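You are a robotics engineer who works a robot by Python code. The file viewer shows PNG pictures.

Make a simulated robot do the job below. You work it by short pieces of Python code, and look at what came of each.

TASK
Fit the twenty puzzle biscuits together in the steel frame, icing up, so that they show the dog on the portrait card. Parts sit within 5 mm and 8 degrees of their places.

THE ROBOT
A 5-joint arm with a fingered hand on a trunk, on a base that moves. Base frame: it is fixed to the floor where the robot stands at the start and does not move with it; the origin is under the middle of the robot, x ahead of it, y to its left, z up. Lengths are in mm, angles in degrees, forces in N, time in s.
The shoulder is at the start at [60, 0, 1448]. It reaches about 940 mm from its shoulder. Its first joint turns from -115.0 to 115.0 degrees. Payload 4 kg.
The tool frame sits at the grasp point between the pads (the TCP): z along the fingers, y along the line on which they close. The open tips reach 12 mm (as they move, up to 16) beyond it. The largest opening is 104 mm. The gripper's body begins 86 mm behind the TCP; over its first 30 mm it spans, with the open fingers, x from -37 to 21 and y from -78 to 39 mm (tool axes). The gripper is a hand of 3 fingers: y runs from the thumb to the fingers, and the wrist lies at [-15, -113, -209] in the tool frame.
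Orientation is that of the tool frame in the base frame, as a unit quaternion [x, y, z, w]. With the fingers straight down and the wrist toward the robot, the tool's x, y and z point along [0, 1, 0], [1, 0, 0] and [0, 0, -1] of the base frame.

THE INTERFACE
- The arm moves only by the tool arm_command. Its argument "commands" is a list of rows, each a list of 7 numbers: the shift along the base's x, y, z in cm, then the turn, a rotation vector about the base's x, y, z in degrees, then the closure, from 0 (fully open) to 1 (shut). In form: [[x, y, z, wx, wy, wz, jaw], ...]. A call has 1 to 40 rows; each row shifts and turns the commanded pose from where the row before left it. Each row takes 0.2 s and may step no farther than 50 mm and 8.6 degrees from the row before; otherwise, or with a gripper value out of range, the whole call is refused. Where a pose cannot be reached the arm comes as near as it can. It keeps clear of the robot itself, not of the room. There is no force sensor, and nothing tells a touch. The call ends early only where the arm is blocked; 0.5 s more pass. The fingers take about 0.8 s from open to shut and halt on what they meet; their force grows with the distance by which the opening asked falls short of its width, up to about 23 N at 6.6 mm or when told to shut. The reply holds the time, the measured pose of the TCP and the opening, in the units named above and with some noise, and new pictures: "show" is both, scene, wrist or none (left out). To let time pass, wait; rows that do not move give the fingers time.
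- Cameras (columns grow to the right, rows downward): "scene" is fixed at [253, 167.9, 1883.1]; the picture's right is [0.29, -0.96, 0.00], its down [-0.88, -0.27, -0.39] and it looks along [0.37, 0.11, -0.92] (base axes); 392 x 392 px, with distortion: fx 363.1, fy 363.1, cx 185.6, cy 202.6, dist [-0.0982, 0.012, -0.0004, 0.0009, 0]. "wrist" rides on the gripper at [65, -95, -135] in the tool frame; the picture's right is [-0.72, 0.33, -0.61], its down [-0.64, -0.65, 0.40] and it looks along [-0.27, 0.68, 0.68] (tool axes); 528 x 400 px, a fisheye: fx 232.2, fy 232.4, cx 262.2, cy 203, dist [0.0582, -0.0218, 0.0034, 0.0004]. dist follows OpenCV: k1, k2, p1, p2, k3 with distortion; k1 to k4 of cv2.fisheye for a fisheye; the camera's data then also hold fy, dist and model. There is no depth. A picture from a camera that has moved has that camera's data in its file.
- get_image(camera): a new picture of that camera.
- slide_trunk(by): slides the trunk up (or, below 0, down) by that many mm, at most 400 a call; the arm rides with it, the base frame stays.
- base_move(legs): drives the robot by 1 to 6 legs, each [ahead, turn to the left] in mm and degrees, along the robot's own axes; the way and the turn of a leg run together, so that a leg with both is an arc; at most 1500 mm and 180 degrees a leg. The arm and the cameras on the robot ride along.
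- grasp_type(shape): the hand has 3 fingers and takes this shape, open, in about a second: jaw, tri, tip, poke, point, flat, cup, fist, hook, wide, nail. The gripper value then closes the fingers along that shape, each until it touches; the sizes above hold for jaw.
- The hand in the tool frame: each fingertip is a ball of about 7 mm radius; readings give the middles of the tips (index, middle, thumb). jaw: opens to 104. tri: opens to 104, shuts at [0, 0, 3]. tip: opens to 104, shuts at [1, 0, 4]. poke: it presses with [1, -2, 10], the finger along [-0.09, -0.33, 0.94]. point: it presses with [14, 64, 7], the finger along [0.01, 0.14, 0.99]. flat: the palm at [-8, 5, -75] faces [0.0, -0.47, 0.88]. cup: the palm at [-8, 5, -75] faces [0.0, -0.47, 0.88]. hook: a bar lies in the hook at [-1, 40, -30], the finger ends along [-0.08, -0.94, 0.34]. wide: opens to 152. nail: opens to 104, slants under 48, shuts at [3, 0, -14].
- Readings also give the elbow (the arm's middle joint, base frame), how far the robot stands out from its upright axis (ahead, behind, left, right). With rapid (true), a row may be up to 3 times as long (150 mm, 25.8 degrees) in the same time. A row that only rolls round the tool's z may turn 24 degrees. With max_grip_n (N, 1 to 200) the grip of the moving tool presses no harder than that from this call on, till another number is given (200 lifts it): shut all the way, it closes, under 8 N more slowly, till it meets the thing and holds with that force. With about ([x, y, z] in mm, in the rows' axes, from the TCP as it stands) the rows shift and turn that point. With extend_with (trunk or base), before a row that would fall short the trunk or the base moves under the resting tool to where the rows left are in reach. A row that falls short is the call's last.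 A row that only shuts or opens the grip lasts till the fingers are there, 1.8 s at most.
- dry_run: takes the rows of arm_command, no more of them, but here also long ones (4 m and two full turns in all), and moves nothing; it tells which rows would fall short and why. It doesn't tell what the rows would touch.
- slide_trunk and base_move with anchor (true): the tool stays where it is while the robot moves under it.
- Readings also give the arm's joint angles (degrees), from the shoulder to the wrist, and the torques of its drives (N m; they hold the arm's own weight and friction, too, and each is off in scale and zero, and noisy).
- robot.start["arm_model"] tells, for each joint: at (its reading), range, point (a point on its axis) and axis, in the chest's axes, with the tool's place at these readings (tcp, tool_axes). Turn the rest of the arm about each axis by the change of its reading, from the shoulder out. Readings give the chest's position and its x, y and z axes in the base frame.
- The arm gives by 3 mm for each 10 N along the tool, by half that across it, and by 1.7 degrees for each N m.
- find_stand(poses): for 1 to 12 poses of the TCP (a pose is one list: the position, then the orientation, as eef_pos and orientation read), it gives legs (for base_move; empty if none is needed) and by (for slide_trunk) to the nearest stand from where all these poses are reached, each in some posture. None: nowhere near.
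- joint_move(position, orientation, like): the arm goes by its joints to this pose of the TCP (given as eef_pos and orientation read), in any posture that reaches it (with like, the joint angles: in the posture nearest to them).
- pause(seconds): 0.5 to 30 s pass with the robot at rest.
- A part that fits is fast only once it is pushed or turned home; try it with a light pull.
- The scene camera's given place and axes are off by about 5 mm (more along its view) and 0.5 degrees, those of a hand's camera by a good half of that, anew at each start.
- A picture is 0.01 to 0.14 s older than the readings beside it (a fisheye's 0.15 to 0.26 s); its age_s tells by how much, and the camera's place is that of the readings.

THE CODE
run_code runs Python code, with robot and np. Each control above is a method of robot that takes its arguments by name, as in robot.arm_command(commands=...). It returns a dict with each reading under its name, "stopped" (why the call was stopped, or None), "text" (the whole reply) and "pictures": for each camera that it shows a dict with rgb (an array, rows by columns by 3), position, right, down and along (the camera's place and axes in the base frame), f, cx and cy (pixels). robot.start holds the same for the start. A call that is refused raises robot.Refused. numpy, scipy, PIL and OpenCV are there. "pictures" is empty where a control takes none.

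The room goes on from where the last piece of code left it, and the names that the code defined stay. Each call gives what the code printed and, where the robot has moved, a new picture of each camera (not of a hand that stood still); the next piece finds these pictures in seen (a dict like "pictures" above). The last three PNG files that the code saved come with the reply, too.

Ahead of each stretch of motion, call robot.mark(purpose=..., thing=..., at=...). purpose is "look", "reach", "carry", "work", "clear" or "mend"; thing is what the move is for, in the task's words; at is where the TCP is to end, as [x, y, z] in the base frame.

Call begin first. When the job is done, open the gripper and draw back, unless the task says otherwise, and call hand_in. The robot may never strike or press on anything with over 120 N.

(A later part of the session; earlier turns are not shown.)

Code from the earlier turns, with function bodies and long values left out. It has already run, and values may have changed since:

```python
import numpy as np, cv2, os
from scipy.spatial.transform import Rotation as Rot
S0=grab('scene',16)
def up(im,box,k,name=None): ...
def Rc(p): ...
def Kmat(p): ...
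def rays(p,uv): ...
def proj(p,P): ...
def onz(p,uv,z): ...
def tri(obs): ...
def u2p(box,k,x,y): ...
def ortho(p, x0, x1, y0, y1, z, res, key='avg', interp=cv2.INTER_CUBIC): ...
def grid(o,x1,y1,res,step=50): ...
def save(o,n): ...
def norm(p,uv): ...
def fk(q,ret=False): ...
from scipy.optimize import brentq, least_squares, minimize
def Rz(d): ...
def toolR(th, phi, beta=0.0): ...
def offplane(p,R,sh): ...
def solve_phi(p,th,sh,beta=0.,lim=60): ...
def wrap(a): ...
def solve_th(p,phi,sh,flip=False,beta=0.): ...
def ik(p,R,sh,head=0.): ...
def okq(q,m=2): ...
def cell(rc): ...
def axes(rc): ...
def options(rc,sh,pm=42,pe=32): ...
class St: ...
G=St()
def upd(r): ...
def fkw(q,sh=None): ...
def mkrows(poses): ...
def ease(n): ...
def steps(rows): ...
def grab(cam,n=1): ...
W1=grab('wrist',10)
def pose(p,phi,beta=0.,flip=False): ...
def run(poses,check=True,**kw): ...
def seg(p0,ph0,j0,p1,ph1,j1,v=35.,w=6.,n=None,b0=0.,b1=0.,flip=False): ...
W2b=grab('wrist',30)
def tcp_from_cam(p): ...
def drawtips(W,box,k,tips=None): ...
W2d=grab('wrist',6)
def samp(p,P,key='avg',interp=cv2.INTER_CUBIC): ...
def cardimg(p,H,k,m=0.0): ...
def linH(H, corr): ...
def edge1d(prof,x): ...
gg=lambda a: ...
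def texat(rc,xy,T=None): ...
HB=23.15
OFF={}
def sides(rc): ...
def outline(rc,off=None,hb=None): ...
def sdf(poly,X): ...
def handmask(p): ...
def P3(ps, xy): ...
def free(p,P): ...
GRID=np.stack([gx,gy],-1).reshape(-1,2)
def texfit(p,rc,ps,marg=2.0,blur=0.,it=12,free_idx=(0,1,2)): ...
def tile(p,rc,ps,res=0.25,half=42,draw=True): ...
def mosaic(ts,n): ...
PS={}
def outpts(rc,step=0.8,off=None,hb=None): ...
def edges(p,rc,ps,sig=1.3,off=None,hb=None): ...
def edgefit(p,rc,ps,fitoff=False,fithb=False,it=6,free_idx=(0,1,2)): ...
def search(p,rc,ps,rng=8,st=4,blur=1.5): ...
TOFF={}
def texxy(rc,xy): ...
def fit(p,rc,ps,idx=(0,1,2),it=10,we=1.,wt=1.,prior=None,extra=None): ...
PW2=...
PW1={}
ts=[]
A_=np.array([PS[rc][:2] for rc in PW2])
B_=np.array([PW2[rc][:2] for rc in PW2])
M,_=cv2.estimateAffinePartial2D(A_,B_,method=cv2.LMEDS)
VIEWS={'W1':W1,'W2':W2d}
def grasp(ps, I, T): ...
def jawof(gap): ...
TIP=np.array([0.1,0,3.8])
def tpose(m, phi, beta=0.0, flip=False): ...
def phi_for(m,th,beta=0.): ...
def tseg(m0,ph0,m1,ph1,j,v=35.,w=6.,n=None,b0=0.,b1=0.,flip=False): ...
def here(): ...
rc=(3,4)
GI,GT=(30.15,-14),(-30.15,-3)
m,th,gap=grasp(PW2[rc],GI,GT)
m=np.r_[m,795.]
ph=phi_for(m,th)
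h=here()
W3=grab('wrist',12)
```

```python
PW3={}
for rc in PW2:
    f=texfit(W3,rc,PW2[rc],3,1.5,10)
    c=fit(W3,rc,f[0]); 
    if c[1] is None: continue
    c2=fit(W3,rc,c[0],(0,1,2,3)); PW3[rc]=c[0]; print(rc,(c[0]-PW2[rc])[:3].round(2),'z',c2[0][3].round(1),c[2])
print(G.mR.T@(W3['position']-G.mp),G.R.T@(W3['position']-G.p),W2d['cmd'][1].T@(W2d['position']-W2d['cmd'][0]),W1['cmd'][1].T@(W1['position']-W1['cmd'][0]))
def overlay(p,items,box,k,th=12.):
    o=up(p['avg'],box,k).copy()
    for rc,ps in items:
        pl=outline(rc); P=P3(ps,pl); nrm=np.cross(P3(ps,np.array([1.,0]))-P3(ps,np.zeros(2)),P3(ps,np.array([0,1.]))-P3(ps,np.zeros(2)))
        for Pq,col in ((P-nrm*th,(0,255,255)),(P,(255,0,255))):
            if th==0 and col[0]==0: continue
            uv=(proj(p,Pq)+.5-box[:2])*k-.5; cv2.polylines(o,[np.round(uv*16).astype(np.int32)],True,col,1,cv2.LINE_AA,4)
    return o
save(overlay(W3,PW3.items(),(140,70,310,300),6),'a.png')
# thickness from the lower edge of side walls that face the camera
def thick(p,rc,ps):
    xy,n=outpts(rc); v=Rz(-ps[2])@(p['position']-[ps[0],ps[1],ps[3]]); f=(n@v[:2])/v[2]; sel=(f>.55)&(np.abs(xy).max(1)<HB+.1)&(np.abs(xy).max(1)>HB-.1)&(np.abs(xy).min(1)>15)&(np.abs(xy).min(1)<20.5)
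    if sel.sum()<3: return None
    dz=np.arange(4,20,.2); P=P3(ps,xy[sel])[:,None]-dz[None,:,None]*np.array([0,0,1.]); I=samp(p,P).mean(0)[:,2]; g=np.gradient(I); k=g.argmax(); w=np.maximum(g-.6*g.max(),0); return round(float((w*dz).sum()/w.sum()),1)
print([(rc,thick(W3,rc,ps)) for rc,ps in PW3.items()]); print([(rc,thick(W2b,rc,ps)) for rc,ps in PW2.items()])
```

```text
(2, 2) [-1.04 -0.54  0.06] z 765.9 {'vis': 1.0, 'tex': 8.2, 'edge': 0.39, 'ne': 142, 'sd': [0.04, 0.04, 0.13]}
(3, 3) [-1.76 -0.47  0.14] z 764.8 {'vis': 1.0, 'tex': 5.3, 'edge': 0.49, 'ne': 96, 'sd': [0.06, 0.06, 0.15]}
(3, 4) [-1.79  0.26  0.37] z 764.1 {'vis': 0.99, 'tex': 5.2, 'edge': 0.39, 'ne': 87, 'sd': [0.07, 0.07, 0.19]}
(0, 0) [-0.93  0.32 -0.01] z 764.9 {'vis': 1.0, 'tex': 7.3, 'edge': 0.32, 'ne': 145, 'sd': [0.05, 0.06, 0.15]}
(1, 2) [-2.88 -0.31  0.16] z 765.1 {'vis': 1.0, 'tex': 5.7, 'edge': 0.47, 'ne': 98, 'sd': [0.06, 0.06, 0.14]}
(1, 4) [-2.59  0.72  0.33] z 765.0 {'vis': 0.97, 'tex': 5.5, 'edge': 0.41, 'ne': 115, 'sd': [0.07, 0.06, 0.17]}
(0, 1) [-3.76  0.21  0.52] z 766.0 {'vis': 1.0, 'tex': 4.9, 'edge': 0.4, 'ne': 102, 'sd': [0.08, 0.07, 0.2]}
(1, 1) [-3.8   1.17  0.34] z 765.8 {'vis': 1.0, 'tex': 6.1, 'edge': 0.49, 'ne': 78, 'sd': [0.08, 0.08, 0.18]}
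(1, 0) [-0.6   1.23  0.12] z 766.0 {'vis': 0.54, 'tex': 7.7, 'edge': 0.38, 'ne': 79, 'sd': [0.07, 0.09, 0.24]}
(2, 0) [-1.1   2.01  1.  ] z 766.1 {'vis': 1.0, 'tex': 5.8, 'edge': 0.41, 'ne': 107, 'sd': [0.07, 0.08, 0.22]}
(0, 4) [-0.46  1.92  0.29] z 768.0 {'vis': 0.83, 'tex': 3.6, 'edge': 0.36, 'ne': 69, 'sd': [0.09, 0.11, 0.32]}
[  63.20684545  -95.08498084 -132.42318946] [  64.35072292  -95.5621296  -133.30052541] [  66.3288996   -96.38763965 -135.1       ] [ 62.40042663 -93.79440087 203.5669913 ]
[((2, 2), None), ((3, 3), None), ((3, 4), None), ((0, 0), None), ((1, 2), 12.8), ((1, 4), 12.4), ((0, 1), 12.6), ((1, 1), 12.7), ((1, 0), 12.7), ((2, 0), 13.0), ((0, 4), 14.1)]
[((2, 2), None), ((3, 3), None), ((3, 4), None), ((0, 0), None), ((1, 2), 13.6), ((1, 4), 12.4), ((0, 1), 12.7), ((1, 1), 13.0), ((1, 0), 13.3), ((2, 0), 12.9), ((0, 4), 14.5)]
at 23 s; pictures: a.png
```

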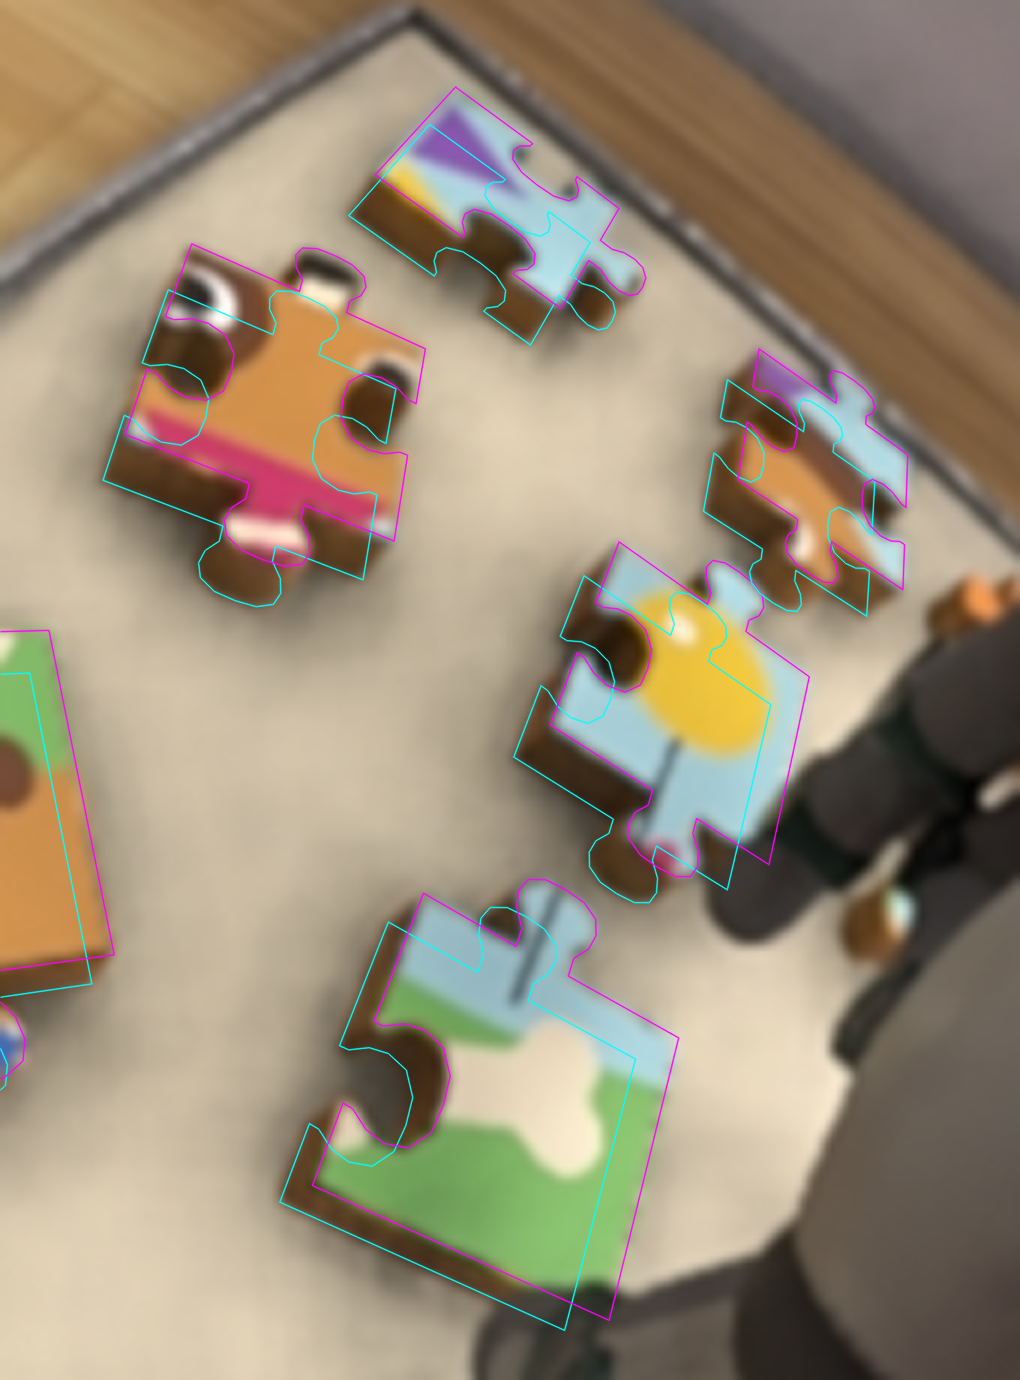

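```python
MAP={rc:np.array([v[0]-7.0,v[1]+7.3,v[2],767.]) for rc,v in PS.items()}
MAP.update({rc:v.copy() for rc,v in PW2.items()})
def clear(P,skip=(),M=None):
    M=MAP if M is None else M; P=np.atleast_2d(P)[:,:2]; best=(99,None)
    for k,v in M.items():
        if k in skip or np.linalg.norm(P-v[:2],axis=1).min()>70: continue
        d=sdf(outline(k),(P-v[:2])@Rz(v[2])[:2,:2]).min()
        if d<best[0]: best=(round(float(d),1),k)
    return best
def balls(m,th,gap): 
    u=Rz(th)[:2,0]*(gap/2+7); return np.array([m[:2]+u,m[:2]-u])
rc=(3,4); m,th,gap=grasp(MAP[rc],GI,GT)
for g in (64,60,56): print(g,[clear(b,[rc]) for b in balls(m,th,g)],[clear(b,M={rc:MAP[rc]}) for b in balls(m,th,g)])
m=np.r_[m+[-1.5,0],771.]; ph=phi_for(m,th)
h=here(); r=run(tseg(h[0],h[2],m,ph,jawof(64),v=8))
print(r['joint torques'])
W4=grab('wrist',12); VIEWS['W4']=W4
save(drawtips(W4,(190,180,330,330),8),'a.png')
```

```text
64 [(12.4, (1, 4)), (6.4, (0, 0))] [(12.2, (3, 4)), (15.2, (3, 4))]
60 [(14.3, (1, 4)), (8.1, (0, 0))] [(11.3, (3, 4)), (13.2, (3, 4))]
56 [(16.2, (1, 4)), (9.9, (0, 0))] [(10.3, (3, 4)), (11.3, (3, 4))]
t 23.7 n 4 stopped None pos [741.5 124.1 779.8] err [-0.5  1.   5. ] [-0.   0.2 -0. ] gap 64.1 tips [0.8, 39.4, 3.7] [0.6, -39.6, 2.8] chest [183.9, 178.1, 1109.5]
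[1.02, -12.24, -0.58, -2.26, -0.03, -0.02, -0.04]
at 24 s; pictures: scene, wrist, a.png
```

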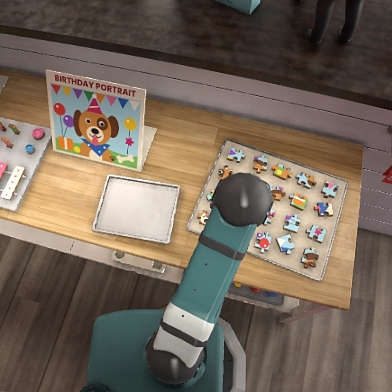

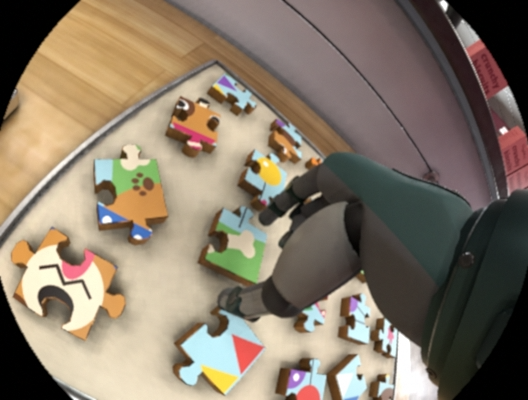

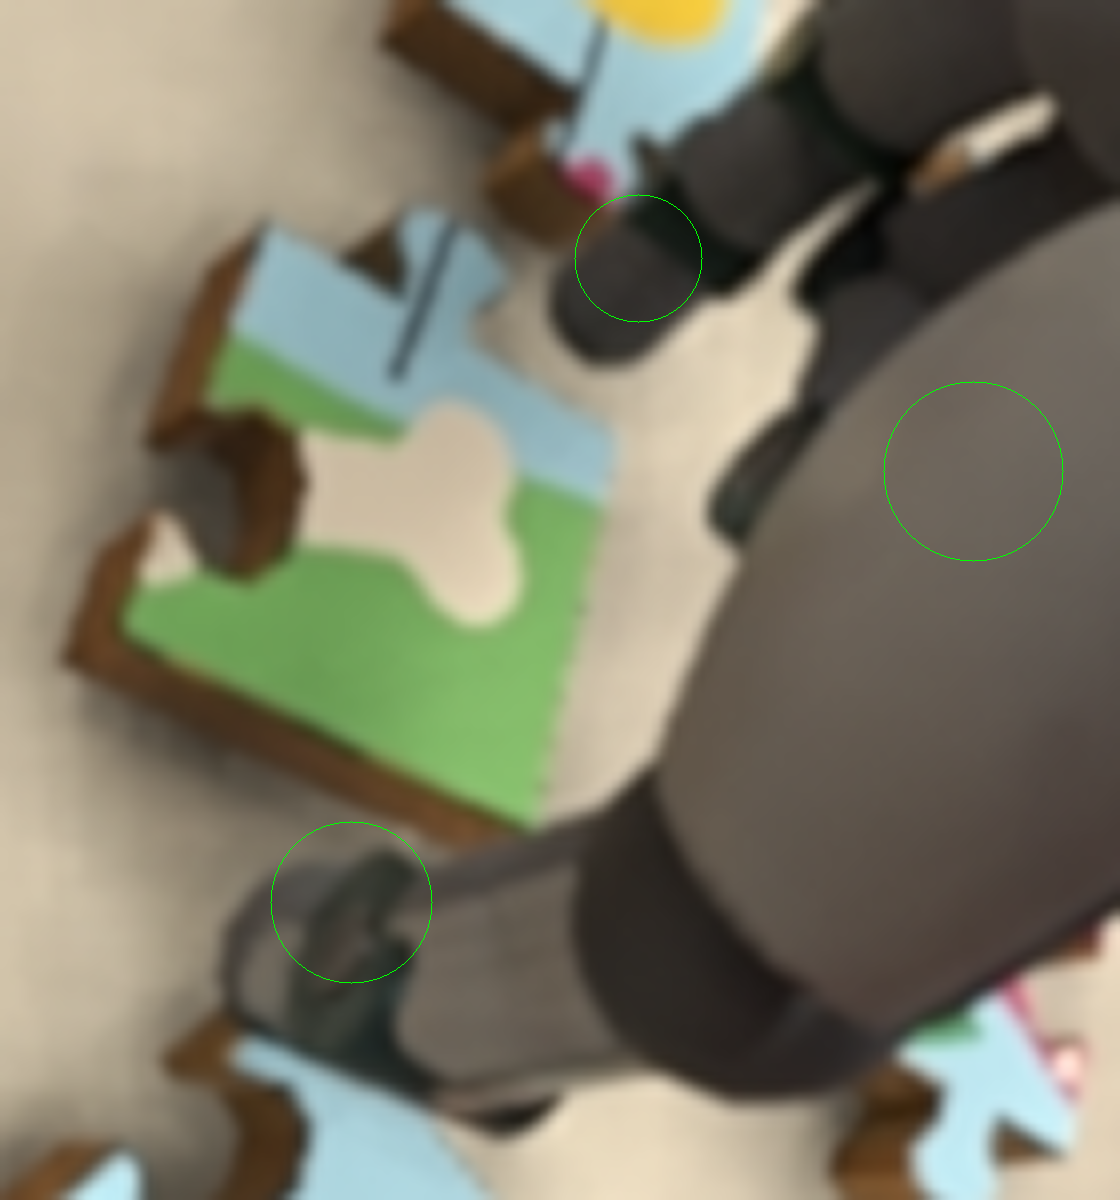

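```python
def setpose(p,pos,R):
    q=dict(p); q['position']=np.array(pos,float); q['right'],q['down'],q['along']=R.T; return q
CORN=np.array([[1,1],[1,-1],[-1,-1],[-1,1.]])*20
def pnp(p,fits,M,prior=(3,3,3,.5,.5,.5)):
    # fits: rc->(pose fitted in view p, information); M: map poses. Returns the view with its pose corrected.
    L=[]; 
    for rc,(ps,Hs) in fits.items():
        C_=np.linalg.inv(Hs[:3,:3])+np.diag([.15,.15,.3])**2
        L.append((rc,proj(p,P3(ps,CORN)),np.linalg.cholesky(np.linalg.inv(C_)).T))
    def mk(x): return setpose(p,p['position']+x[:3],Rot.from_rotvec(np.radians(x[3:])).as_matrix()@Rc(p))
    def back(q,rc,uv):
        P=onz(q,uv,M[rc][3])[:,:2]; c=P.mean(0); d=P-c
        return np.r_[c,np.degrees(np.arctan2((CORN[:,0]*d[:,1]-CORN[:,1]*d[:,0]).sum(),(CORN*d).sum()))]
    def f(x):
        q=mk(x); out=[x/np.array(prior)]
        for rc,uv,Wt in L:
            e=back(q,rc,uv)-M[rc][:3]; e[2]=wrap(e[2]); out.append(Wt@e)
        return np.concatenate(out)
    s_=least_squares(f,np.zeros(6),loss='soft_l1',f_scale=1.5); q=mk(s_.x)
    res={rc:(lambda e:np.r_[e[:2],wrap(e[2])])(back(q,rc,uv)-M[rc][:3]) for rc,uv,_ in L}
    return q,s_.x,res
def fitall(p,M,keys=None,minvis=.5,coarse=True):
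    out={}
    for rc in (keys or M):
        ps=M[rc]
        if free(p,P3(ps,GRID[::37]*.6)).mean()<minvis or np.linalg.norm(ps[:2]-p['position'][:2])>330: continue
        if coarse: ps=texfit(p,rc,ps,3,1.5,10)[0]
        c=fit(p,rc,ps)
        if c[1] is not None and c[2]['vis']>=minvis and c[2]['tex']<13: out[rc]=(c[0],c[1])
    return out
def camintool(q): 
    Rt=Rot.from_quat(q['rd']['orientation']).as_matrix(); return Rt.T@(q['position']-np.array(q['rd']['eef_pos'])),Rt.T@Rc(q)
RC0=camintool(W2d)[1]
VC={}
for nm,V in (('W2',W2b),('W3',W3),('W4',W4)):
    F_=fitall(V,MAP,list(PW2)); q,x,res=pnp(V,F_,MAP); VC[nm]=q; c=camintool(q)
    print(nm,x.round(2),'cam in tool',c[0].round(1),np.degrees(Rot.from_matrix(c[1]@RC0.T).as_rotvec()).round(2),'cmd',(q['cmd'][1].T@(q['position']-q['cmd'][0])).round(1))
    print('   ',{k:v.round(1).tolist() for k,v in res.items()})
q=VC['W4']; 
for nm,uv,t in (('index',u2p((190,180),8,607,308),G.r['fingertips'][0]),('thumb',u2p((190,180),8,298,960),G.r['fingertips'][2])):
    P=G.mp+G.mR@np.array(t); d=rays(q,uv)[0]; Q=q['position']+d*((P-q['position'])@d); print(nm,P.round(1),'nearest on ray',Q.round(1),'tool diff',(G.mR.T@(Q-P)).round(1),'ray in tool',(G.mR.T@d).round(2))
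```

```text
W2 [ 0.01 -0.01  0.01  0.    0.    0.  ] cam in tool [  63.6  -94.3 -134.6] [-0.01 -0.    0.  ] cmd [  66.3  -96.4 -135.2]
    {(2, 2): [-0.0, 0.0, 0.1], (3, 3): [0.0, -0.0, 0.0], (3, 4): [0.0, 0.0, -0.0], (0, 0): [0.0, 0.0, 0.0], (1, 2): [0.0, 0.0, -0.0], (1, 4): [0.0, 0.0, -0.0], (0, 1): [0.0, -0.0, 0.0], (1, 1): [-0.0, -0.0, 0.1], (1, 0): [-0.0, 0.0, -0.0], (2, 0): [-0.0, 0.0, -0.0], (0, 4): [0.0, -0.0, -0.0]}
W3 [ 0.84  0.48  1.52 -0.02 -0.06 -0.11] cam in tool [  63.8  -94.3 -133.9] [0.   0.06 0.05] cmd [  65.   -94.8 -134.8]
    {(2, 2): [0.1, 0.1, -0.0], (3, 3): [0.0, -0.0, 0.0], (3, 4): [-0.1, -0.2, 0.3], (0, 0): [-0.0, -0.0, -0.1], (1, 2): [-0.0, -0.1, 0.1], (1, 4): [0.0, -0.0, 0.2], (0, 1): [0.1, 0.1, 0.4], (1, 1): [-0.2, 0.0, 0.2], (1, 0): [-0.1, 0.2, -0.0], (2, 0): [0.1, -0.1, 0.9], (0, 4): [0.1, 0.1, 0.1]}
W4 [-0.47  0.49  0.21 -0.24 -0.33 -0.09] cam in tool [  64.3  -95.6 -132.2] [-0.35 -0.03  0.07] cmd [  65.3  -95.8 -137.5]
    {(2, 2): [0.0, 0.2, 0.1], (3, 3): [0.1, -0.1, 0.3], (3, 4): [-0.1, -0.2, 0.1], (0, 0): [-0.0, 0.0, -0.0], (1, 2): [-0.0, -0.2, 0.2], (1, 4): [0.0, -0.0, 0.1], (0, 1): [0.1, 0.2, 0.1], (1, 1): [-0.2, 0.0, 0.2], (2, 0): [0.0, -0.3, 0.4], (0, 4): [0.1, 0.2, -0.3]}
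index [780.4 117.8 776. ] nearest on ray [776.1 117.2 772.7] tool diff [-1.4 -4.1  3.3] ray in tool [-0.32  0.65  0.69]
thumb [702.7 131.9 777.1] nearest on ray [697.3 133.5 774.8] tool diff [ 0.7 -5.5  2.3] ray in tool [-0.4   0.32  0.86]
at 24 s; pictures: none, as the robot has not moved
```

```python
SHIFT=np.array([4.3,-1.5,0,0])
for k in MAP: MAP[k]=MAP[k]+SHIFT
for k in VC: VC[k]=setpose(VC[k],VC[k]['position']+[4.3,-1.5,0],Rc(VC[k]))
MOUNT=np.array([64.7,-90.8,-135.]); RCM=RC0.copy()
def look(n=12,name=None):
    p=grab('wrist',n); p['position_given']=p['position'].copy(); p['R_given']=Rc(p)
    Rt=Rc(p)@RC0.T   # reported tool axes
    q=setpose(p,G.p+G.R@MOUNT,G.R@RCM)
    if name: VIEWS[name]=q
    return q
def toolof(q):
    Rt=Rc(q)@RCM.T; return q['position']-Rt@MOUNT,Rt
TIP=np.array([0.4,0,3.2])
rc=(3,4); m,th,gap=grasp(MAP[rc],GI,GT); m=m+Rz(th)[:2,0]*1.0
print([clear(b,[rc]) for b in balls(m,th,58)],[clear(b,M={rc:MAP[rc]}) for b in balls(m,th,58)])
m=np.r_[m,766.]; ph=phi_for(m,th); h=here(); j=jawof(58)
robot.mark(purpose='mend',thing='corner biscuit with the bone',at=[float(m[0]),float(m[1]),769])
r=run([(*tpose(h[0]+[0,0,7],h[2]),G.jaw),(*tpose([m[0],m[1],779],ph),j),(*tpose([m[0],m[1],777],ph),j)]+tseg([m[0],m[1],777],ph,m,ph,j,n=3))
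print(r['joint torques'])
W5=look(12,'W5'); F_=fitall(W5,MAP,list(PW2)); q,x,res=pnp(W5,F_,MAP); VC['W5']=q; print(x.round(2),{k:v.round(1).tolist() for k,v in res.items()})
def drawtips2(q,box,k,o=None):
    o=up(q['avg'],box,k).copy() if o is None else o; pt,Rt=toolof(q)
    for t in q['rd']['fingertips'][::2]:
        P=pt+Rt@np.array(t); uv=proj(q,P); rad=7/np.linalg.norm(P-q['position'])*232*k
        cv2.circle(o,(int((uv[0]+.5-box[0])*k),int((uv[1]+.5-box[1])*k)),int(rad),(0,255,0),1)
    return o
pt,Rt=toolof(q); print('tips in piece frame',[(Rz(-MAP[rc][2])@(pt+Rt@np.array(t)-MAP[rc][[0,1,3]])).round(1) for t in r['fingertips'][::2]])
save(drawtips2(q,(190,180,330,330),8),'a.png')
```

```text
[(14.3, (1, 4)), (9.9, (0, 0))] [(11.3, (3, 4)), (11.3, (3, 4))]
t 25.2 n 6 stopped None pos [747.5 121.7 770.6] err [-1.3  0.5  1.4] [-0.1 -0.   0.1] gap 58.0 tips [-0.2, 35.7, 3.7] [0.5, -37.4, 3.1] chest [184.4, 178.0, 1109.3]
[1.25, -15.46, -0.31, -4.14, 0.05, -0.8, 0.1]
[ 0.15  0.2   0.78 -0.08 -0.13 -0.08] {(2, 2): [0.1, 0.1, -0.2], (3, 3): [0.0, -0.0, -0.0], (3, 4): [-0.0, -0.2, 0.2], (0, 0): [-0.1, -0.1, -0.0], (1, 2): [-0.1, -0.1, 0.1], (1, 4): [0.1, 0.0, 0.2], (0, 1): [0.1, 0.1, -0.0], (1, 1): [-0.1, 0.1, 0.4], (2, 0): [-0.1, -0.3, -0.4], (0, 4): [0.2, 0.3, -0.3]}
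tips in piece frame [array([ 36.3, -15.8,  -0.4]), array([-35.4,  -1.9,   0.1])]
at 25 s; pictures: scene, wrist, a.png
```

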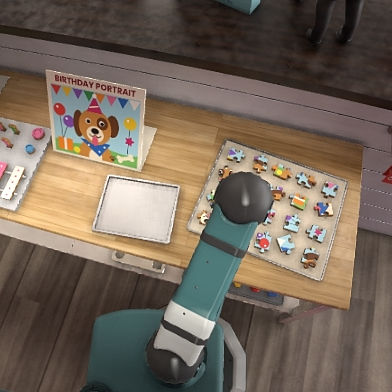

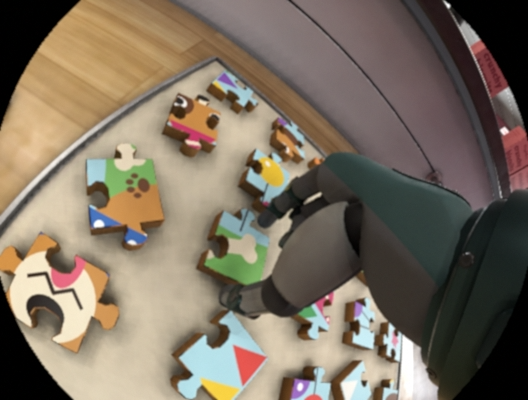

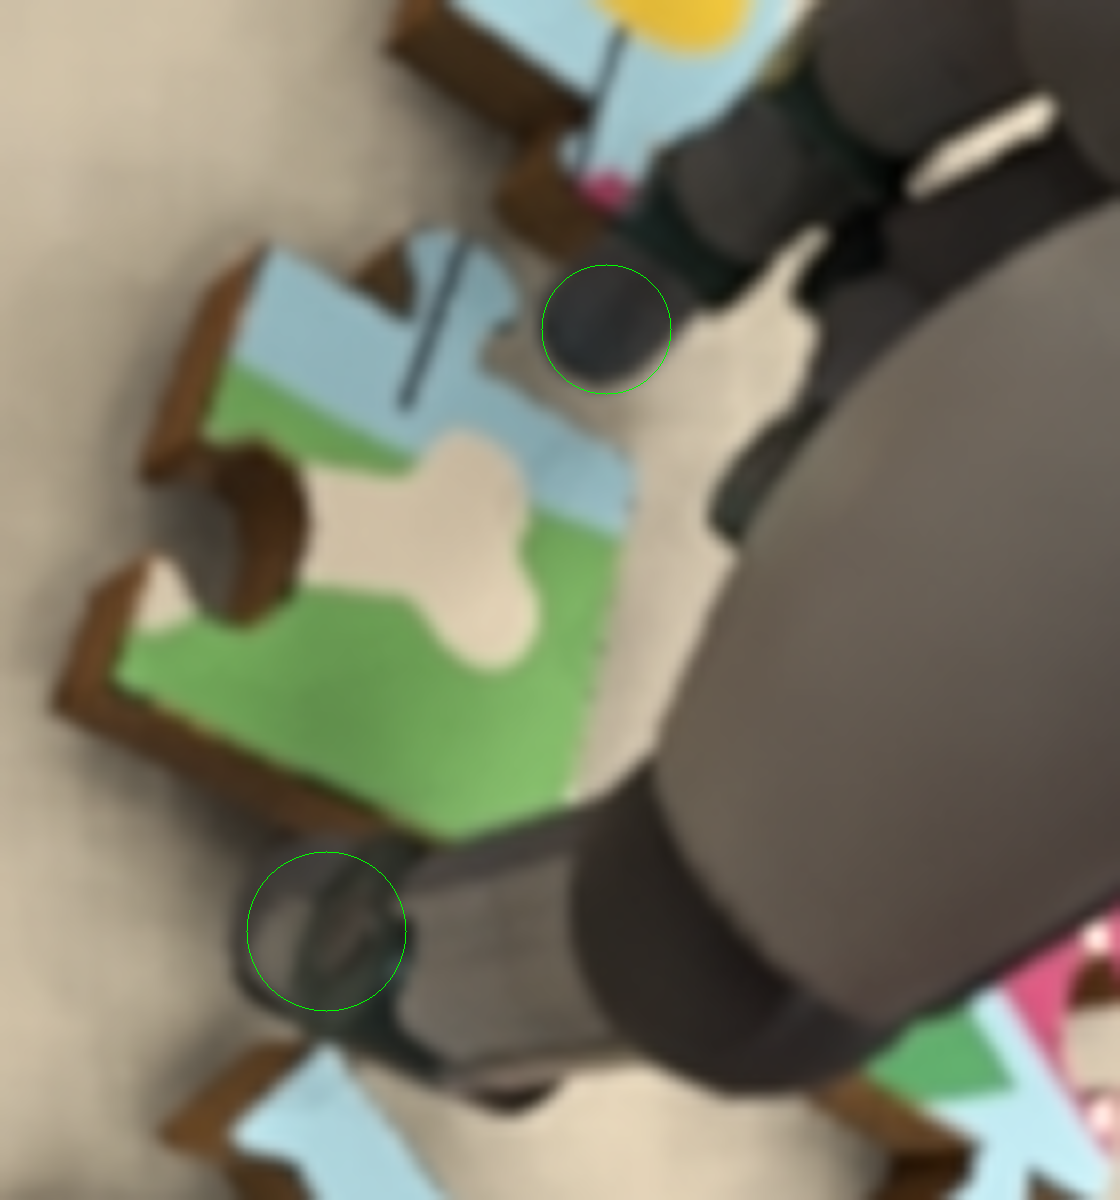

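```python
h=here(); m=h[0]+[0,0,-2.4]
robot.mark(purpose='reach',thing='corner biscuit with the bone',at=[float(m[0]),float(m[1]),767])
P_=tpose(m,h[2]); r=run([(*P_,G.jaw),(*P_,1.0)],max_grip_n=4)
print(r['joint torques'])
W6=look(12,'W6'); F_=fitall(W6,MAP,list(PW2)); q,x,res=pnp(W6,{k:v for k,v in F_.items() if k!=rc},MAP); VC['W6']=q; print(x.round(2))
c=fit(q,rc,np.r_[MAP[rc],0,0],(0,1,2,3,4,5),prior=(5,5,5,1,3,3)); print(c[0]-np.r_[MAP[rc],0,0],c[2]); c=fit(q,rc,MAP[rc]); print(c[0]-MAP[rc],c[2])
pt,Rt=toolof(q); print('tips in piece frame',[(Rz(-c[0][2])@(pt+Rt@np.array(t)-c[0][[0,1,3]])).round(1) for t in r['fingertips'][::2]])
save(drawtips2(q,(190,180,330,330),8,overlay(q,[(rc,c[0])],(190,180,330,330),8,0)),'a.png')
```

```text
t 26.7 n 2 stopped None pos [749.5 123.2 767.9] err [0.7 2.  1.1] [-0.1 -0.   0.1] gap 44.0 tips [-0.3, 27.8, 3.9] [0.3, -31.7, 2.6] chest [184.5, 177.9, 1109.3]
[0.76, -15.95, -0.24, -4.36, -0.03, -0.78, 0.11]
[ 0.29  0.08 -0.47 -0.08 -0.16 -0.09]
[ 0.9408171  -0.36215014  0.08922358 -0.65010508 -0.50096739 -0.31419968] {'vis': 0.96, 'tex': 7.0, 'edge': 0.26, 'ne': 84, 'sd': [0.38, 0.28, 0.24, 0.62, 0.53, 0.51]}
[ 0.52098845 -0.06308992  0.06880186  0.        ] {'vis': 0.96, 'tex': 7.0, 'edge': 0.27, 'ne': 84, 'sd': [0.08, 0.07, 0.19]}
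tips in piece frame [array([ 28.2, -14.6,  -4.2]), array([-30.2,  -3.2,  -3. ])]
at 27 s; pictures: scene, wrist, a.png
```

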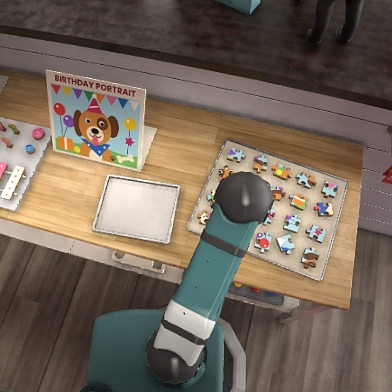

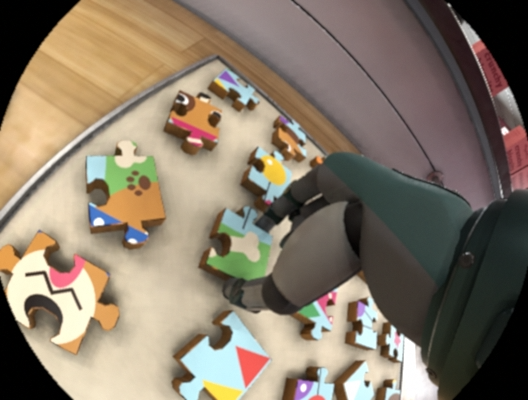

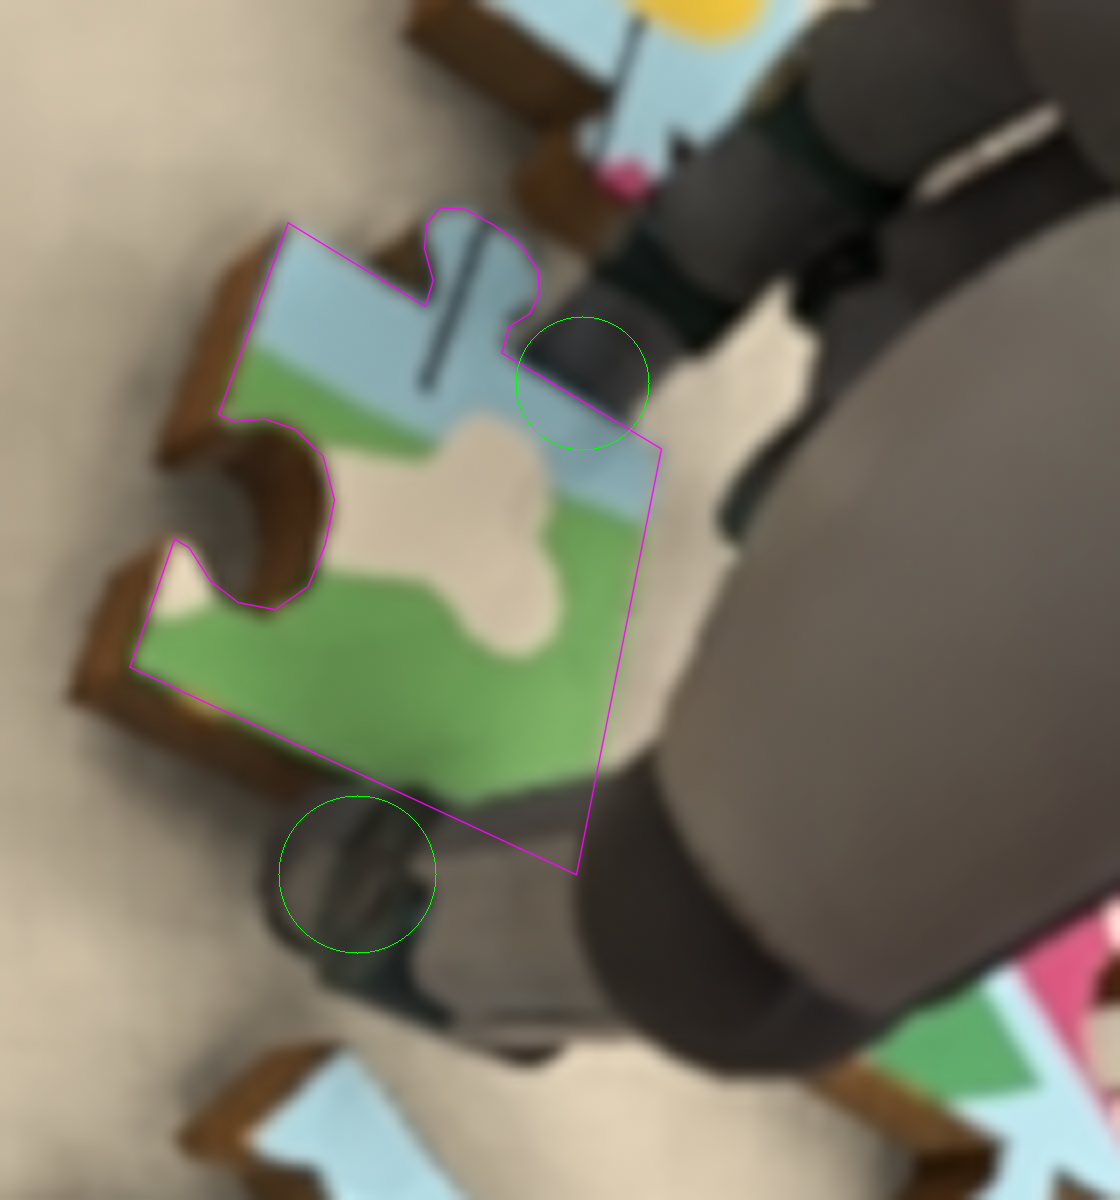

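```python
R1=Rot.from_quat([0.512,0.859,-0.001,0.001]).as_matrix()
V1=setpose(W1,np.array([653.0,428.9,875.7])+R1@MOUNT,R1@RCM)
F_=fitall(V1,MAP,[(3,3),(1,2),(0,1),(1,4),(1,1),(3,4)],.4) or {}
F_={k:(lambda c:(c[0],c[1]))(fit(V1,k,texfit(V1,k,MAP[k],3,1.5,10)[0])) for k in [(3,3),(1,2),(0,1),(1,4),(1,1),(3,4)]}
q,x,res=pnp(V1,F_,MAP,(1,1,1,.2,.2,.2)); print(x.round(2),{k:v.round(1).tolist() for k,v in res.items()}); VC['W1']=q
def fview(p,F,z,res=.25,ha=120,hb=145):
    X,Y=np.meshgrid(np.arange(ha,-ha,-res)-res/2,np.arange(hb,-hb,-res)-res/2,indexing='ij')
    return np.clip(samp(p,P3([F[0],F[1],F[2],z],np.stack([X,Y],-1))),0,255).astype(np.uint8).copy()
def frect(o,a,b,res=.25,ha=120,hb=145,col=(255,0,255)):
    pts=np.array([[(hb-y)/res-.5,(ha-x)/res-.5] for x,y in((a,b),(a,-b),(-a,-b),(-a,b))]); cv2.polylines(o,[np.round(pts*16).astype(np.int32)],True,col,1,cv2.LINE_AA,4); return o
FR=[634.,459.,6.7]
save(frect(fview(VC['W1'],FR,768),97,121),'a.png')
save(frect(fview(VC['W2'],FR,768),97,121)[:500,700:],'b.png')
```

```text
[ 1.43  0.23 -0.48  0.03 -0.27 -0.12] {(3, 3): [-0.1, -0.1, -0.3], (1, 2): [-0.0, -0.1, 0.0], (0, 1): [0.2, 0.4, -0.4], (1, 4): [0.1, -0.3, 0.6], (1, 1): [-0.2, 0.3, 1.8], (3, 4): [-0.0, 0.3, -0.1]}
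at 27 s; pictures: a.png, b.png
```

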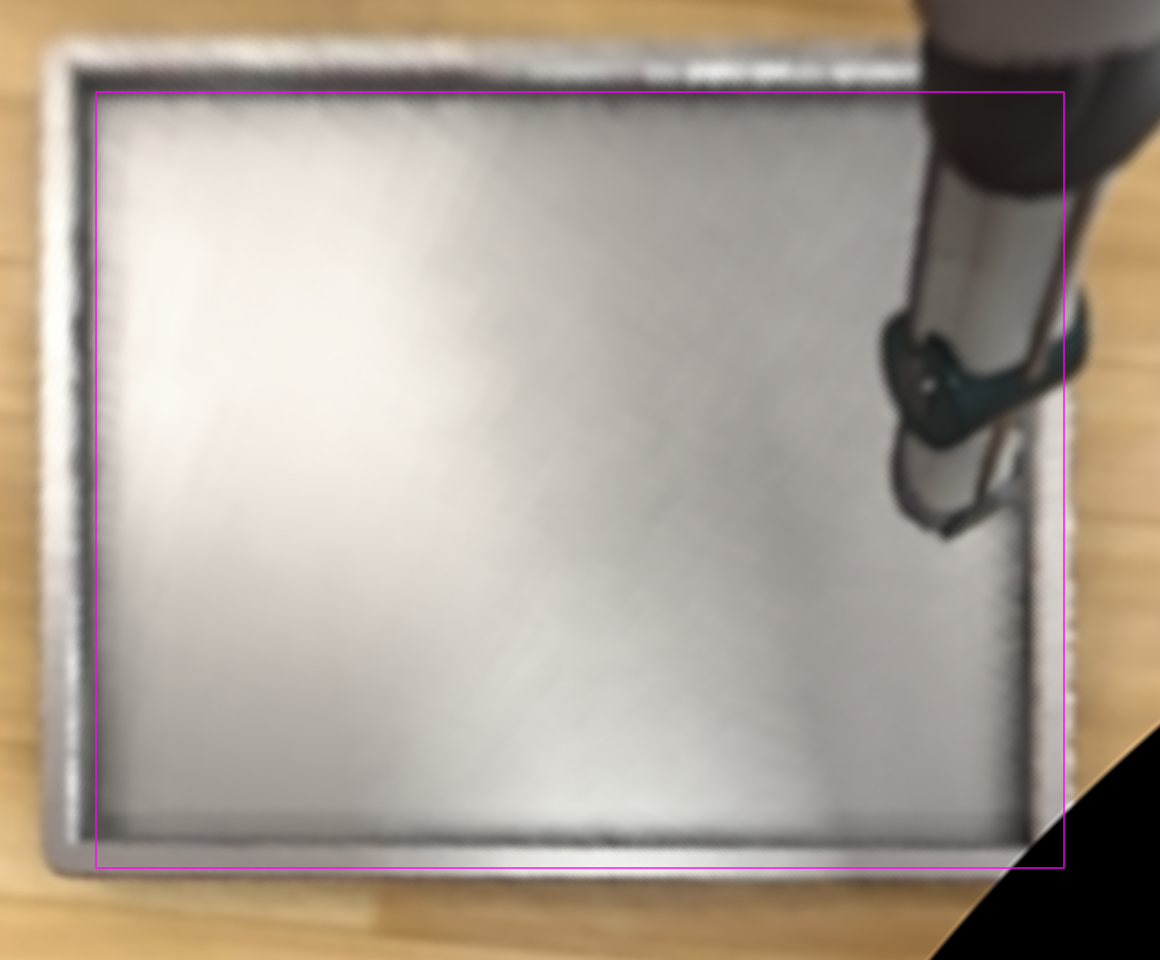

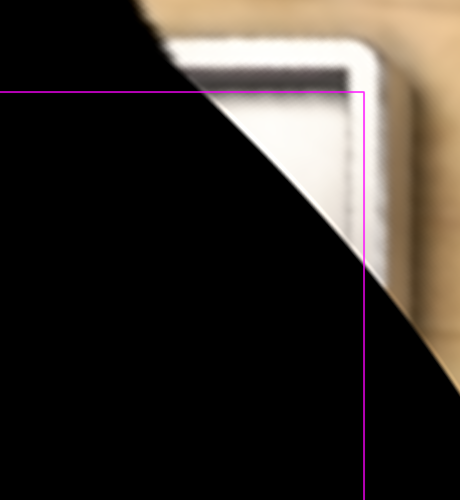

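```python
FR=[640.3,467.2,6.5]
def dense(pl,step=2.):
    return np.vstack([a+(b-a)*np.arange(0,1,1/max(1,np.ceil(np.linalg.norm(b-a)/step)))[:,None] for a,b in zip(pl,np.roll(pl,-1,0))])
def twistpath(rc,ps,m0,ph0,ph1,c1=None,j=1.,w=4.5):
    # turn about the piece's centre (moving it to c1) while the lean goes from ph0 to ph1
    th0=solve_th(tpose(m0,ph0)[0],ph0,G.sh); off=Rz(-th0)[:2,:2]@(m0[:2]-ps[:2]); c1=ps[:2] if c1 is None else np.asarray(c1,float)
    def at(t):
        ph=ph0+(ph1-ph0)*t; c=ps[:2]+(c1-ps[:2])*t; m=m0.copy()
        for _ in range(4):
            th=solve_th(tpose(m,ph)[0],ph,G.sh); m=np.r_[c+Rz(th)[:2,:2]@off,m0[2]]
        return m,ph,th,np.r_[c,ps[2]+th-th0,ps[3]]
    e=at(1.); ang=np.degrees(Rot.from_matrix(tpose(e[0],ph1)[1]@tpose(m0,ph0)[1].T).magnitude()); n=int(max(2,np.ceil(ang/w)))
    L=[at(t) for t in ease(n)]; pl=dense(outline(rc))
    cp=min((clear(P3(a[3],pl),[rc]) for a in L),key=lambda z:z[0]); cb=min((clear(balls(a[0],a[2],46),[rc]) for a in L),key=lambda z:z[0])
    return [(*tpose(a[0],a[1]),j) for a in L],L[-1][3],cp,cb
def placem(rc,off,al,z):
    # tip midpoint and closing yaw for the piece in its cell; off: midpoint in the piece frame
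    return np.r_[cell(rc)+Rz(FR[2])[:2,:2]@off,z],FR[2]+al
MAP[rc]=c[0].copy(); h=here(); al=wrap(h[1]-MAP[rc][2]); off=Rz(-MAP[rc][2])[:2,:2]@(h[0][:2]-MAP[rc][:2])
mP,thP=placem(rc,off,al,772.); phP=phi_for(mP,thP); print(al,off,mP,thP,phP)
path,psE,cp,cb=twistpath(rc,MAP[rc],h[0],h[2],phP); print(len(path),psE,cp,cb)
assert cp[0]>2 and cb[0]>9
robot.mark(purpose='work',thing='turn the corner biscuit with the bone',at=path[-1][0].round().tolist())
r=run(path); print(r['joint torques'])
W7=look(12,'W7'); F_=fitall(W7,MAP,[k for k in MAP if k!=rc]); q,x,res=pnp(W7,{k:v for k,v in F_.items() if k in PW2},MAP); VC['W7']=q; print(x.round(2),len(F_))
f=texfit(q,rc,psE,3,1.5,10); c=fit(q,rc,np.r_[f[0],0,0],(0,1,2,3,4,5),prior=(5,5,5,2,8,8),it=20); print(c[0]-np.r_[psE,0,0],c[2])
save(drawtips2(q,(190,180,330,330),8,overlay(q,[(rc,c[0])],(190,180,330,330),8,12)),'a.png')
```

```text
-10.407091968800586 [ 0.45238442 -8.61729181] [581.05531647 355.15578322 772.        ] -3.907091968800586 20.194690425980824
8 [748.38318859 130.19459487 -25.86224949 767.        ] (14.2, (1, 4)) (15.6, (0, 0))
t 28.7 n 8 stopped None pos [744.  121.6 768.5] err [-0.2  0.6  2. ] [-0.2 -0.2  0.1] gap 42.3 tips [0.3, 26.4, 3.7] [-0.1, -30.0, 3.3] chest [184.5, 177.9, 1109.3]
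[0.5, -15.31, -0.38, -3.35, -0.03, -0.8, 0.12]
[ 0.34  0.39 -0.42 -0.65  0.26  0.49] 9
[ 1.87502466 -1.57630255  0.01398282 -2.13826243  0.4392594  -1.7485611 ] {'vis': 0.96, 'tex': 4.8, 'edge': 0.28, 'ne': 82, 'sd': [0.38, 0.24, 0.22, 0.73, 0.72, 0.53]}
at 29 s; pictures: scene, wrist, a.png
```

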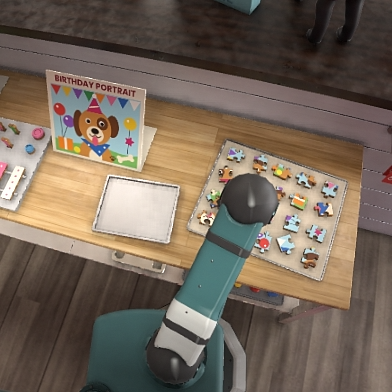

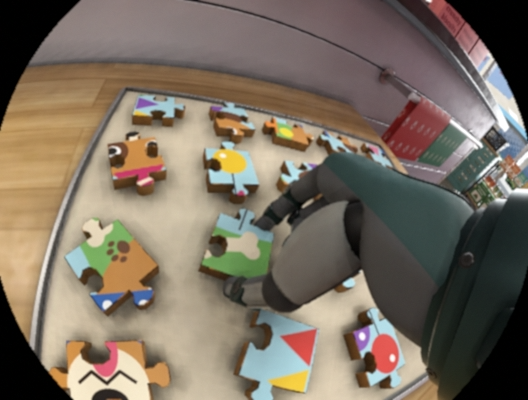

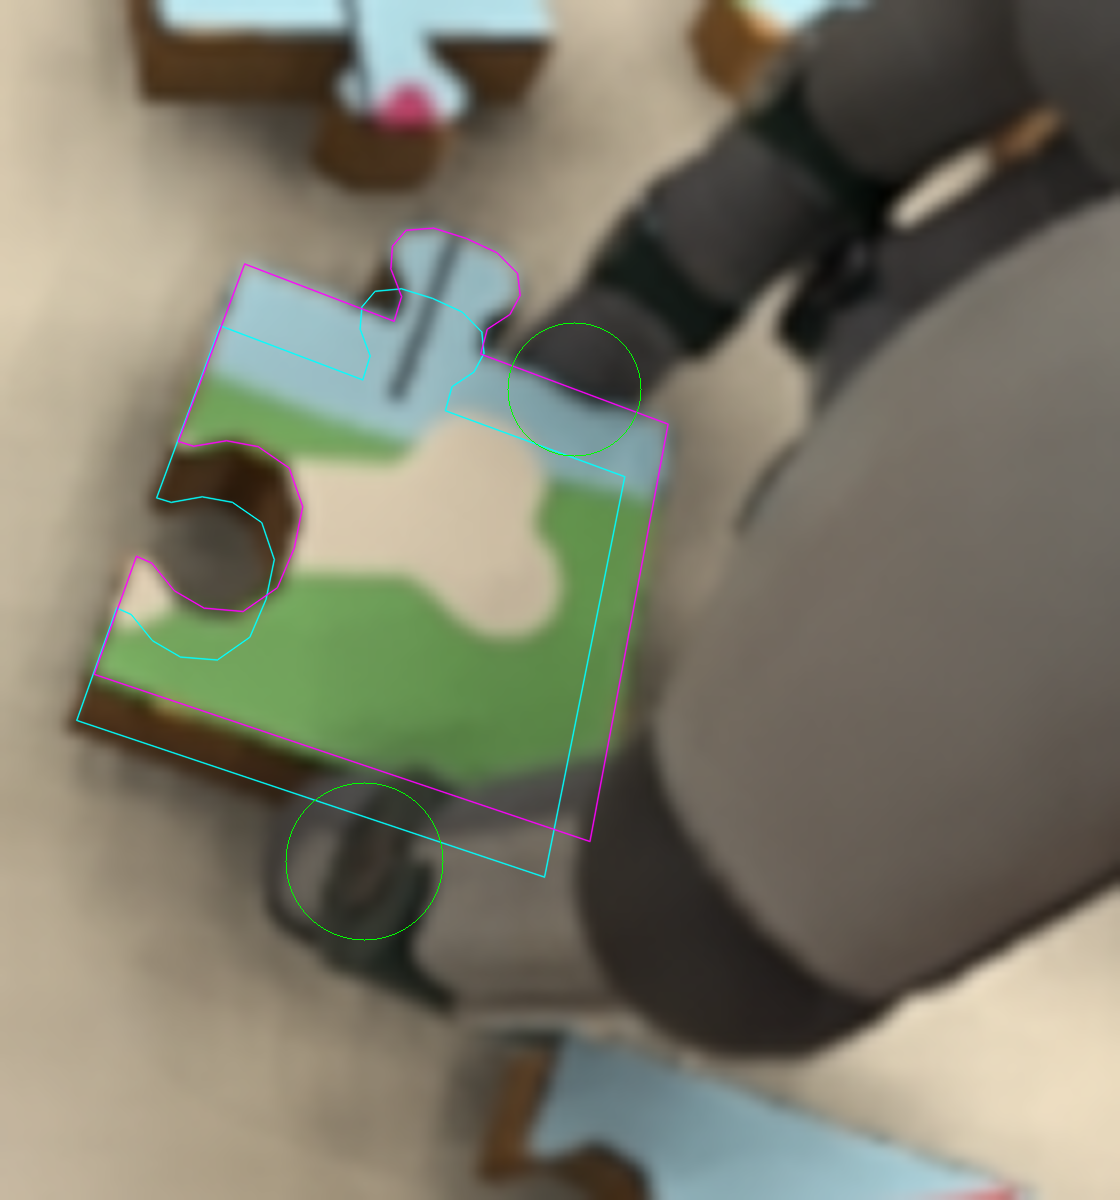

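```python
def T44(ps):
    T=np.eye(4); T[:3,:3]=Rz(ps[2]) if len(ps)<6 else Rot.from_rotvec(np.radians([ps[4],ps[5],0])).as_matrix()@Rz(ps[2]); T[:3,3]=[ps[0],ps[1],ps[3]]; return T
def ps6(T):
    n=T[:3,2]; ax=np.cross([0,0,1.],n); s_=np.linalg.norm(ax); rv=ax/max(s_,1e-12)*np.arctan2(s_,n[2]); Rr=Rot.from_rotvec(-rv).as_matrix()@T[:3,:3]
    return np.array([T[0,3],T[1,3],np.degrees(np.arctan2(Rr[1,0],Rr[0,0])),T[2,3],*np.degrees(rv[:2])])
def TC(q): T=np.eye(4); T[:3,:3]=Rc(q); T[:3,3]=q['position']; return T
def TT(p,R): T=np.eye(4); T[:3,:3]=R; T[:3,3]=p; return T
def arc(m0,ph0,m1,ph1,j,zt=800.,v=42.,w=6.,j0=None):
    # rise, cross, descend on one smooth curve
    m0=np.asarray(m0,float); m1=np.asarray(m1,float); t=np.linspace(0,1,400); D=np.linalg.norm(m1[:2]-m0[:2])
    zc=zt+(zt-(m0[2]+m1[2])/2)*0.1
    Pc=np.array([m0,[*m0[:2],zc],[*m0[:2],zc],[*m1[:2],zc],[*m1[:2],zc],m1]); from math import comb
    Bz=np.array([comb(5,i)*t**i*(1-t)**(5-i) for i in range(6)]).T; C_=Bz@Pc; s_=Bz@np.array([0,0,0,1,1,1.])
    ang=np.degrees(Rot.from_matrix(tpose(m1,ph1)[1]@tpose(m0,ph0)[1].T).magnitude())
    dl=np.linalg.norm(np.diff(C_,axis=0),axis=1); dend=np.minimum(np.linalg.norm(C_[1:]-m0,axis=1),np.linalg.norm(C_[1:]-m1,axis=1))
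    cost=np.maximum(dl/np.minimum(v,9+dend*.7),np.diff(s_)*ang/w); cum=np.r_[0,np.cumsum(cost)]; n=int(np.ceil(cum[-1]))
    out=[]
    for k in range(1,n+1):
        tt=np.interp(k/n*cum[-1],cum,t); mm=np.array([np.interp(tt,t,C_[:,i]) for i in range(3)]); ss=np.interp(tt,t,s_)
        out.append((*tpose(mm,ph0+(ph1-ph0)*ss),j if (j0 is None or k>2) else j0))
    return out
q=VC['W7']; c3=fit(q,rc,psE); print(c3[0]-psE,c3[2])
G.hold=dict(rc=rc,TCP=np.linalg.inv(TC(q))@T44(c3[0]),q=q,ps=c3[0])
h=here(); al=wrap(h[1]-c3[0][2]); off=Rz(-c3[0][2])[:2,:2]@(h[0][:2]-c3[0][:2]); mP,thP=placem(rc,off,al,h[0][2]+16); print(al,off,mP,thP,phi_for(mP,thP))
path=arc(h[0],h[2],mP,phi_for(mP,thP),1.); print(np.round([p[0] for p in path]),steps(mkrows(path)))
robot.mark(purpose='carry',thing='corner biscuit with the bone',at=path[-1][0].round().tolist())
r=run(path)
W8=look(16,'W8'); up(W8['avg'],(0,0,528,400),3,'a.png')
ps=ps6(TC(W8)@G.hold['TCP']); print(ps)
save(drawtips2(W8,(190,180,330,330),8,overlay(W8,[(rc,ps)],(190,180,330,330),8,12)),'b.png')
```

```text
[ 0.91599249 -0.9349755  -0.13000347  0.        ] {'vis': 0.96, 'tex': 5.1, 'edge': 0.31, 'ne': 77, 'sd': [0.07, 0.08, 0.2]}
-10.277088267906947 [-0.76115976 -8.17727071] [579.79976132 355.4555987  779.6       ] -3.7770882679069473 20.178001561123267
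[[744. 122. 779.]
 [733. 137. 794.]
 [711. 168. 800.]
 [687. 202. 803.]
 [664. 235. 804.]
 [640. 269. 804.]
 [616. 302. 803.]
 [595. 333. 800.]
 [582. 351. 794.]
 [580. 354. 782.]] (np.float64(41.0), np.float64(5.3))
would fall short: row 8 (row 8: joint 3 at its end (1 is at the shoulder); short by 28.0 mm and 4.0 degrees; the last pose is in reach with the trunk moved by 50.0 mm; with extend_with the robot looks for a place from which the rows are in reach)
fingertips at the last pose, as now bent (base frame): [[606.0, 355.0, 779.0], [573.0, 328.0, 832.0], [549.0, 358.0, 780.0]]
Traceback (most recent call last):
  File "code31", line 28, in <module>
    r=run(path)
  File "code13", line 11, in run
    if 'every row is in reach' not in t: print(t); raise RuntimeError('dry run')
                                                   ^^^^^^^^^^^^^^^^^^^^^^^^^^^^^
RuntimeError: dry run
at 29 s; pictures: scene, wrist
```

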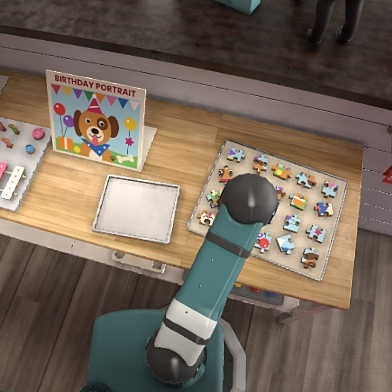

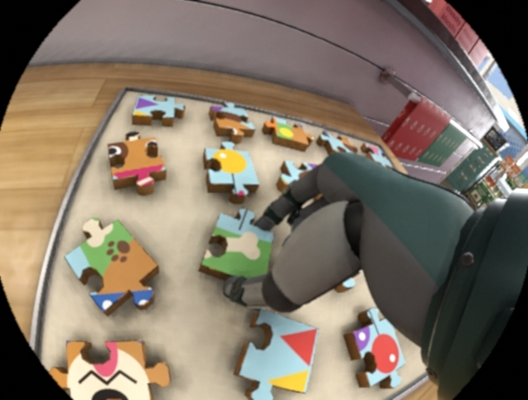

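```python
robot.mark(purpose='carry',thing='corner biscuit with the bone',at=path[-1][0].round().tolist())
r=robot.slide_trunk(by=90); upd(r); print(r['eef_pos'],r['chest position'],r['finger_gap'],r['fingertips'])
G.p=G.p+[0,0,90]; G.sh=G.sh+[0,0,90]
W8=look(16,'W8'); F_=fitall(W8,MAP,[k for k in MAP if k!=rc]); q,x,res=pnp(W8,{k:v for k,v in F_.items() if k in PW2},MAP); VC['W8']=q; print(x.round(2),list(F_))
ps=ps6(TC(q)@G.hold['TCP']); print(ps)
c6=fit(q,rc,ps,(0,1,2,3,4,5),prior=(3,3,3,2,8,8),it=20); print(c6[0]-ps,c6[2])
save(np.hstack([overlay(VC['W7'],[(rc,G.hold['ps'])],(190,195,290,310),7,12),overlay(q,[(rc,ps)],(190,195,290,310),7,12)]),'b.png')
```

```text
[742.9, 121.3, 857.3] [185.2, 180.0, 1198.1] 42.4 [[0.3, 26.4, 3.7], [-9.0, -3.7, -54.0], [1.3, -30.4, 3.4]]
[ 1.09 -0.66 -0.46 -0.28  0.04  0.  ] [(0, 1), (1, 1), (3, 1), (1, 2), (1, 4), (3, 3), (2, 2), (0, 0), (1, 0), (0, 4)]
[750.11428137 128.58812556 -26.47970739 856.84422591   0.37649111  -0.21562626]
[ 0.38697788 -0.24341573 -0.42621707  0.0983371   3.49350334 -2.5016036 ] {'vis': 0.96, 'tex': 4.8, 'edge': 0.41, 'ne': 67, 'sd': [0.37, 0.25, 0.23, 0.7, 0.72, 0.52]}
at 30 s; pictures: scene, wrist, b.png
```

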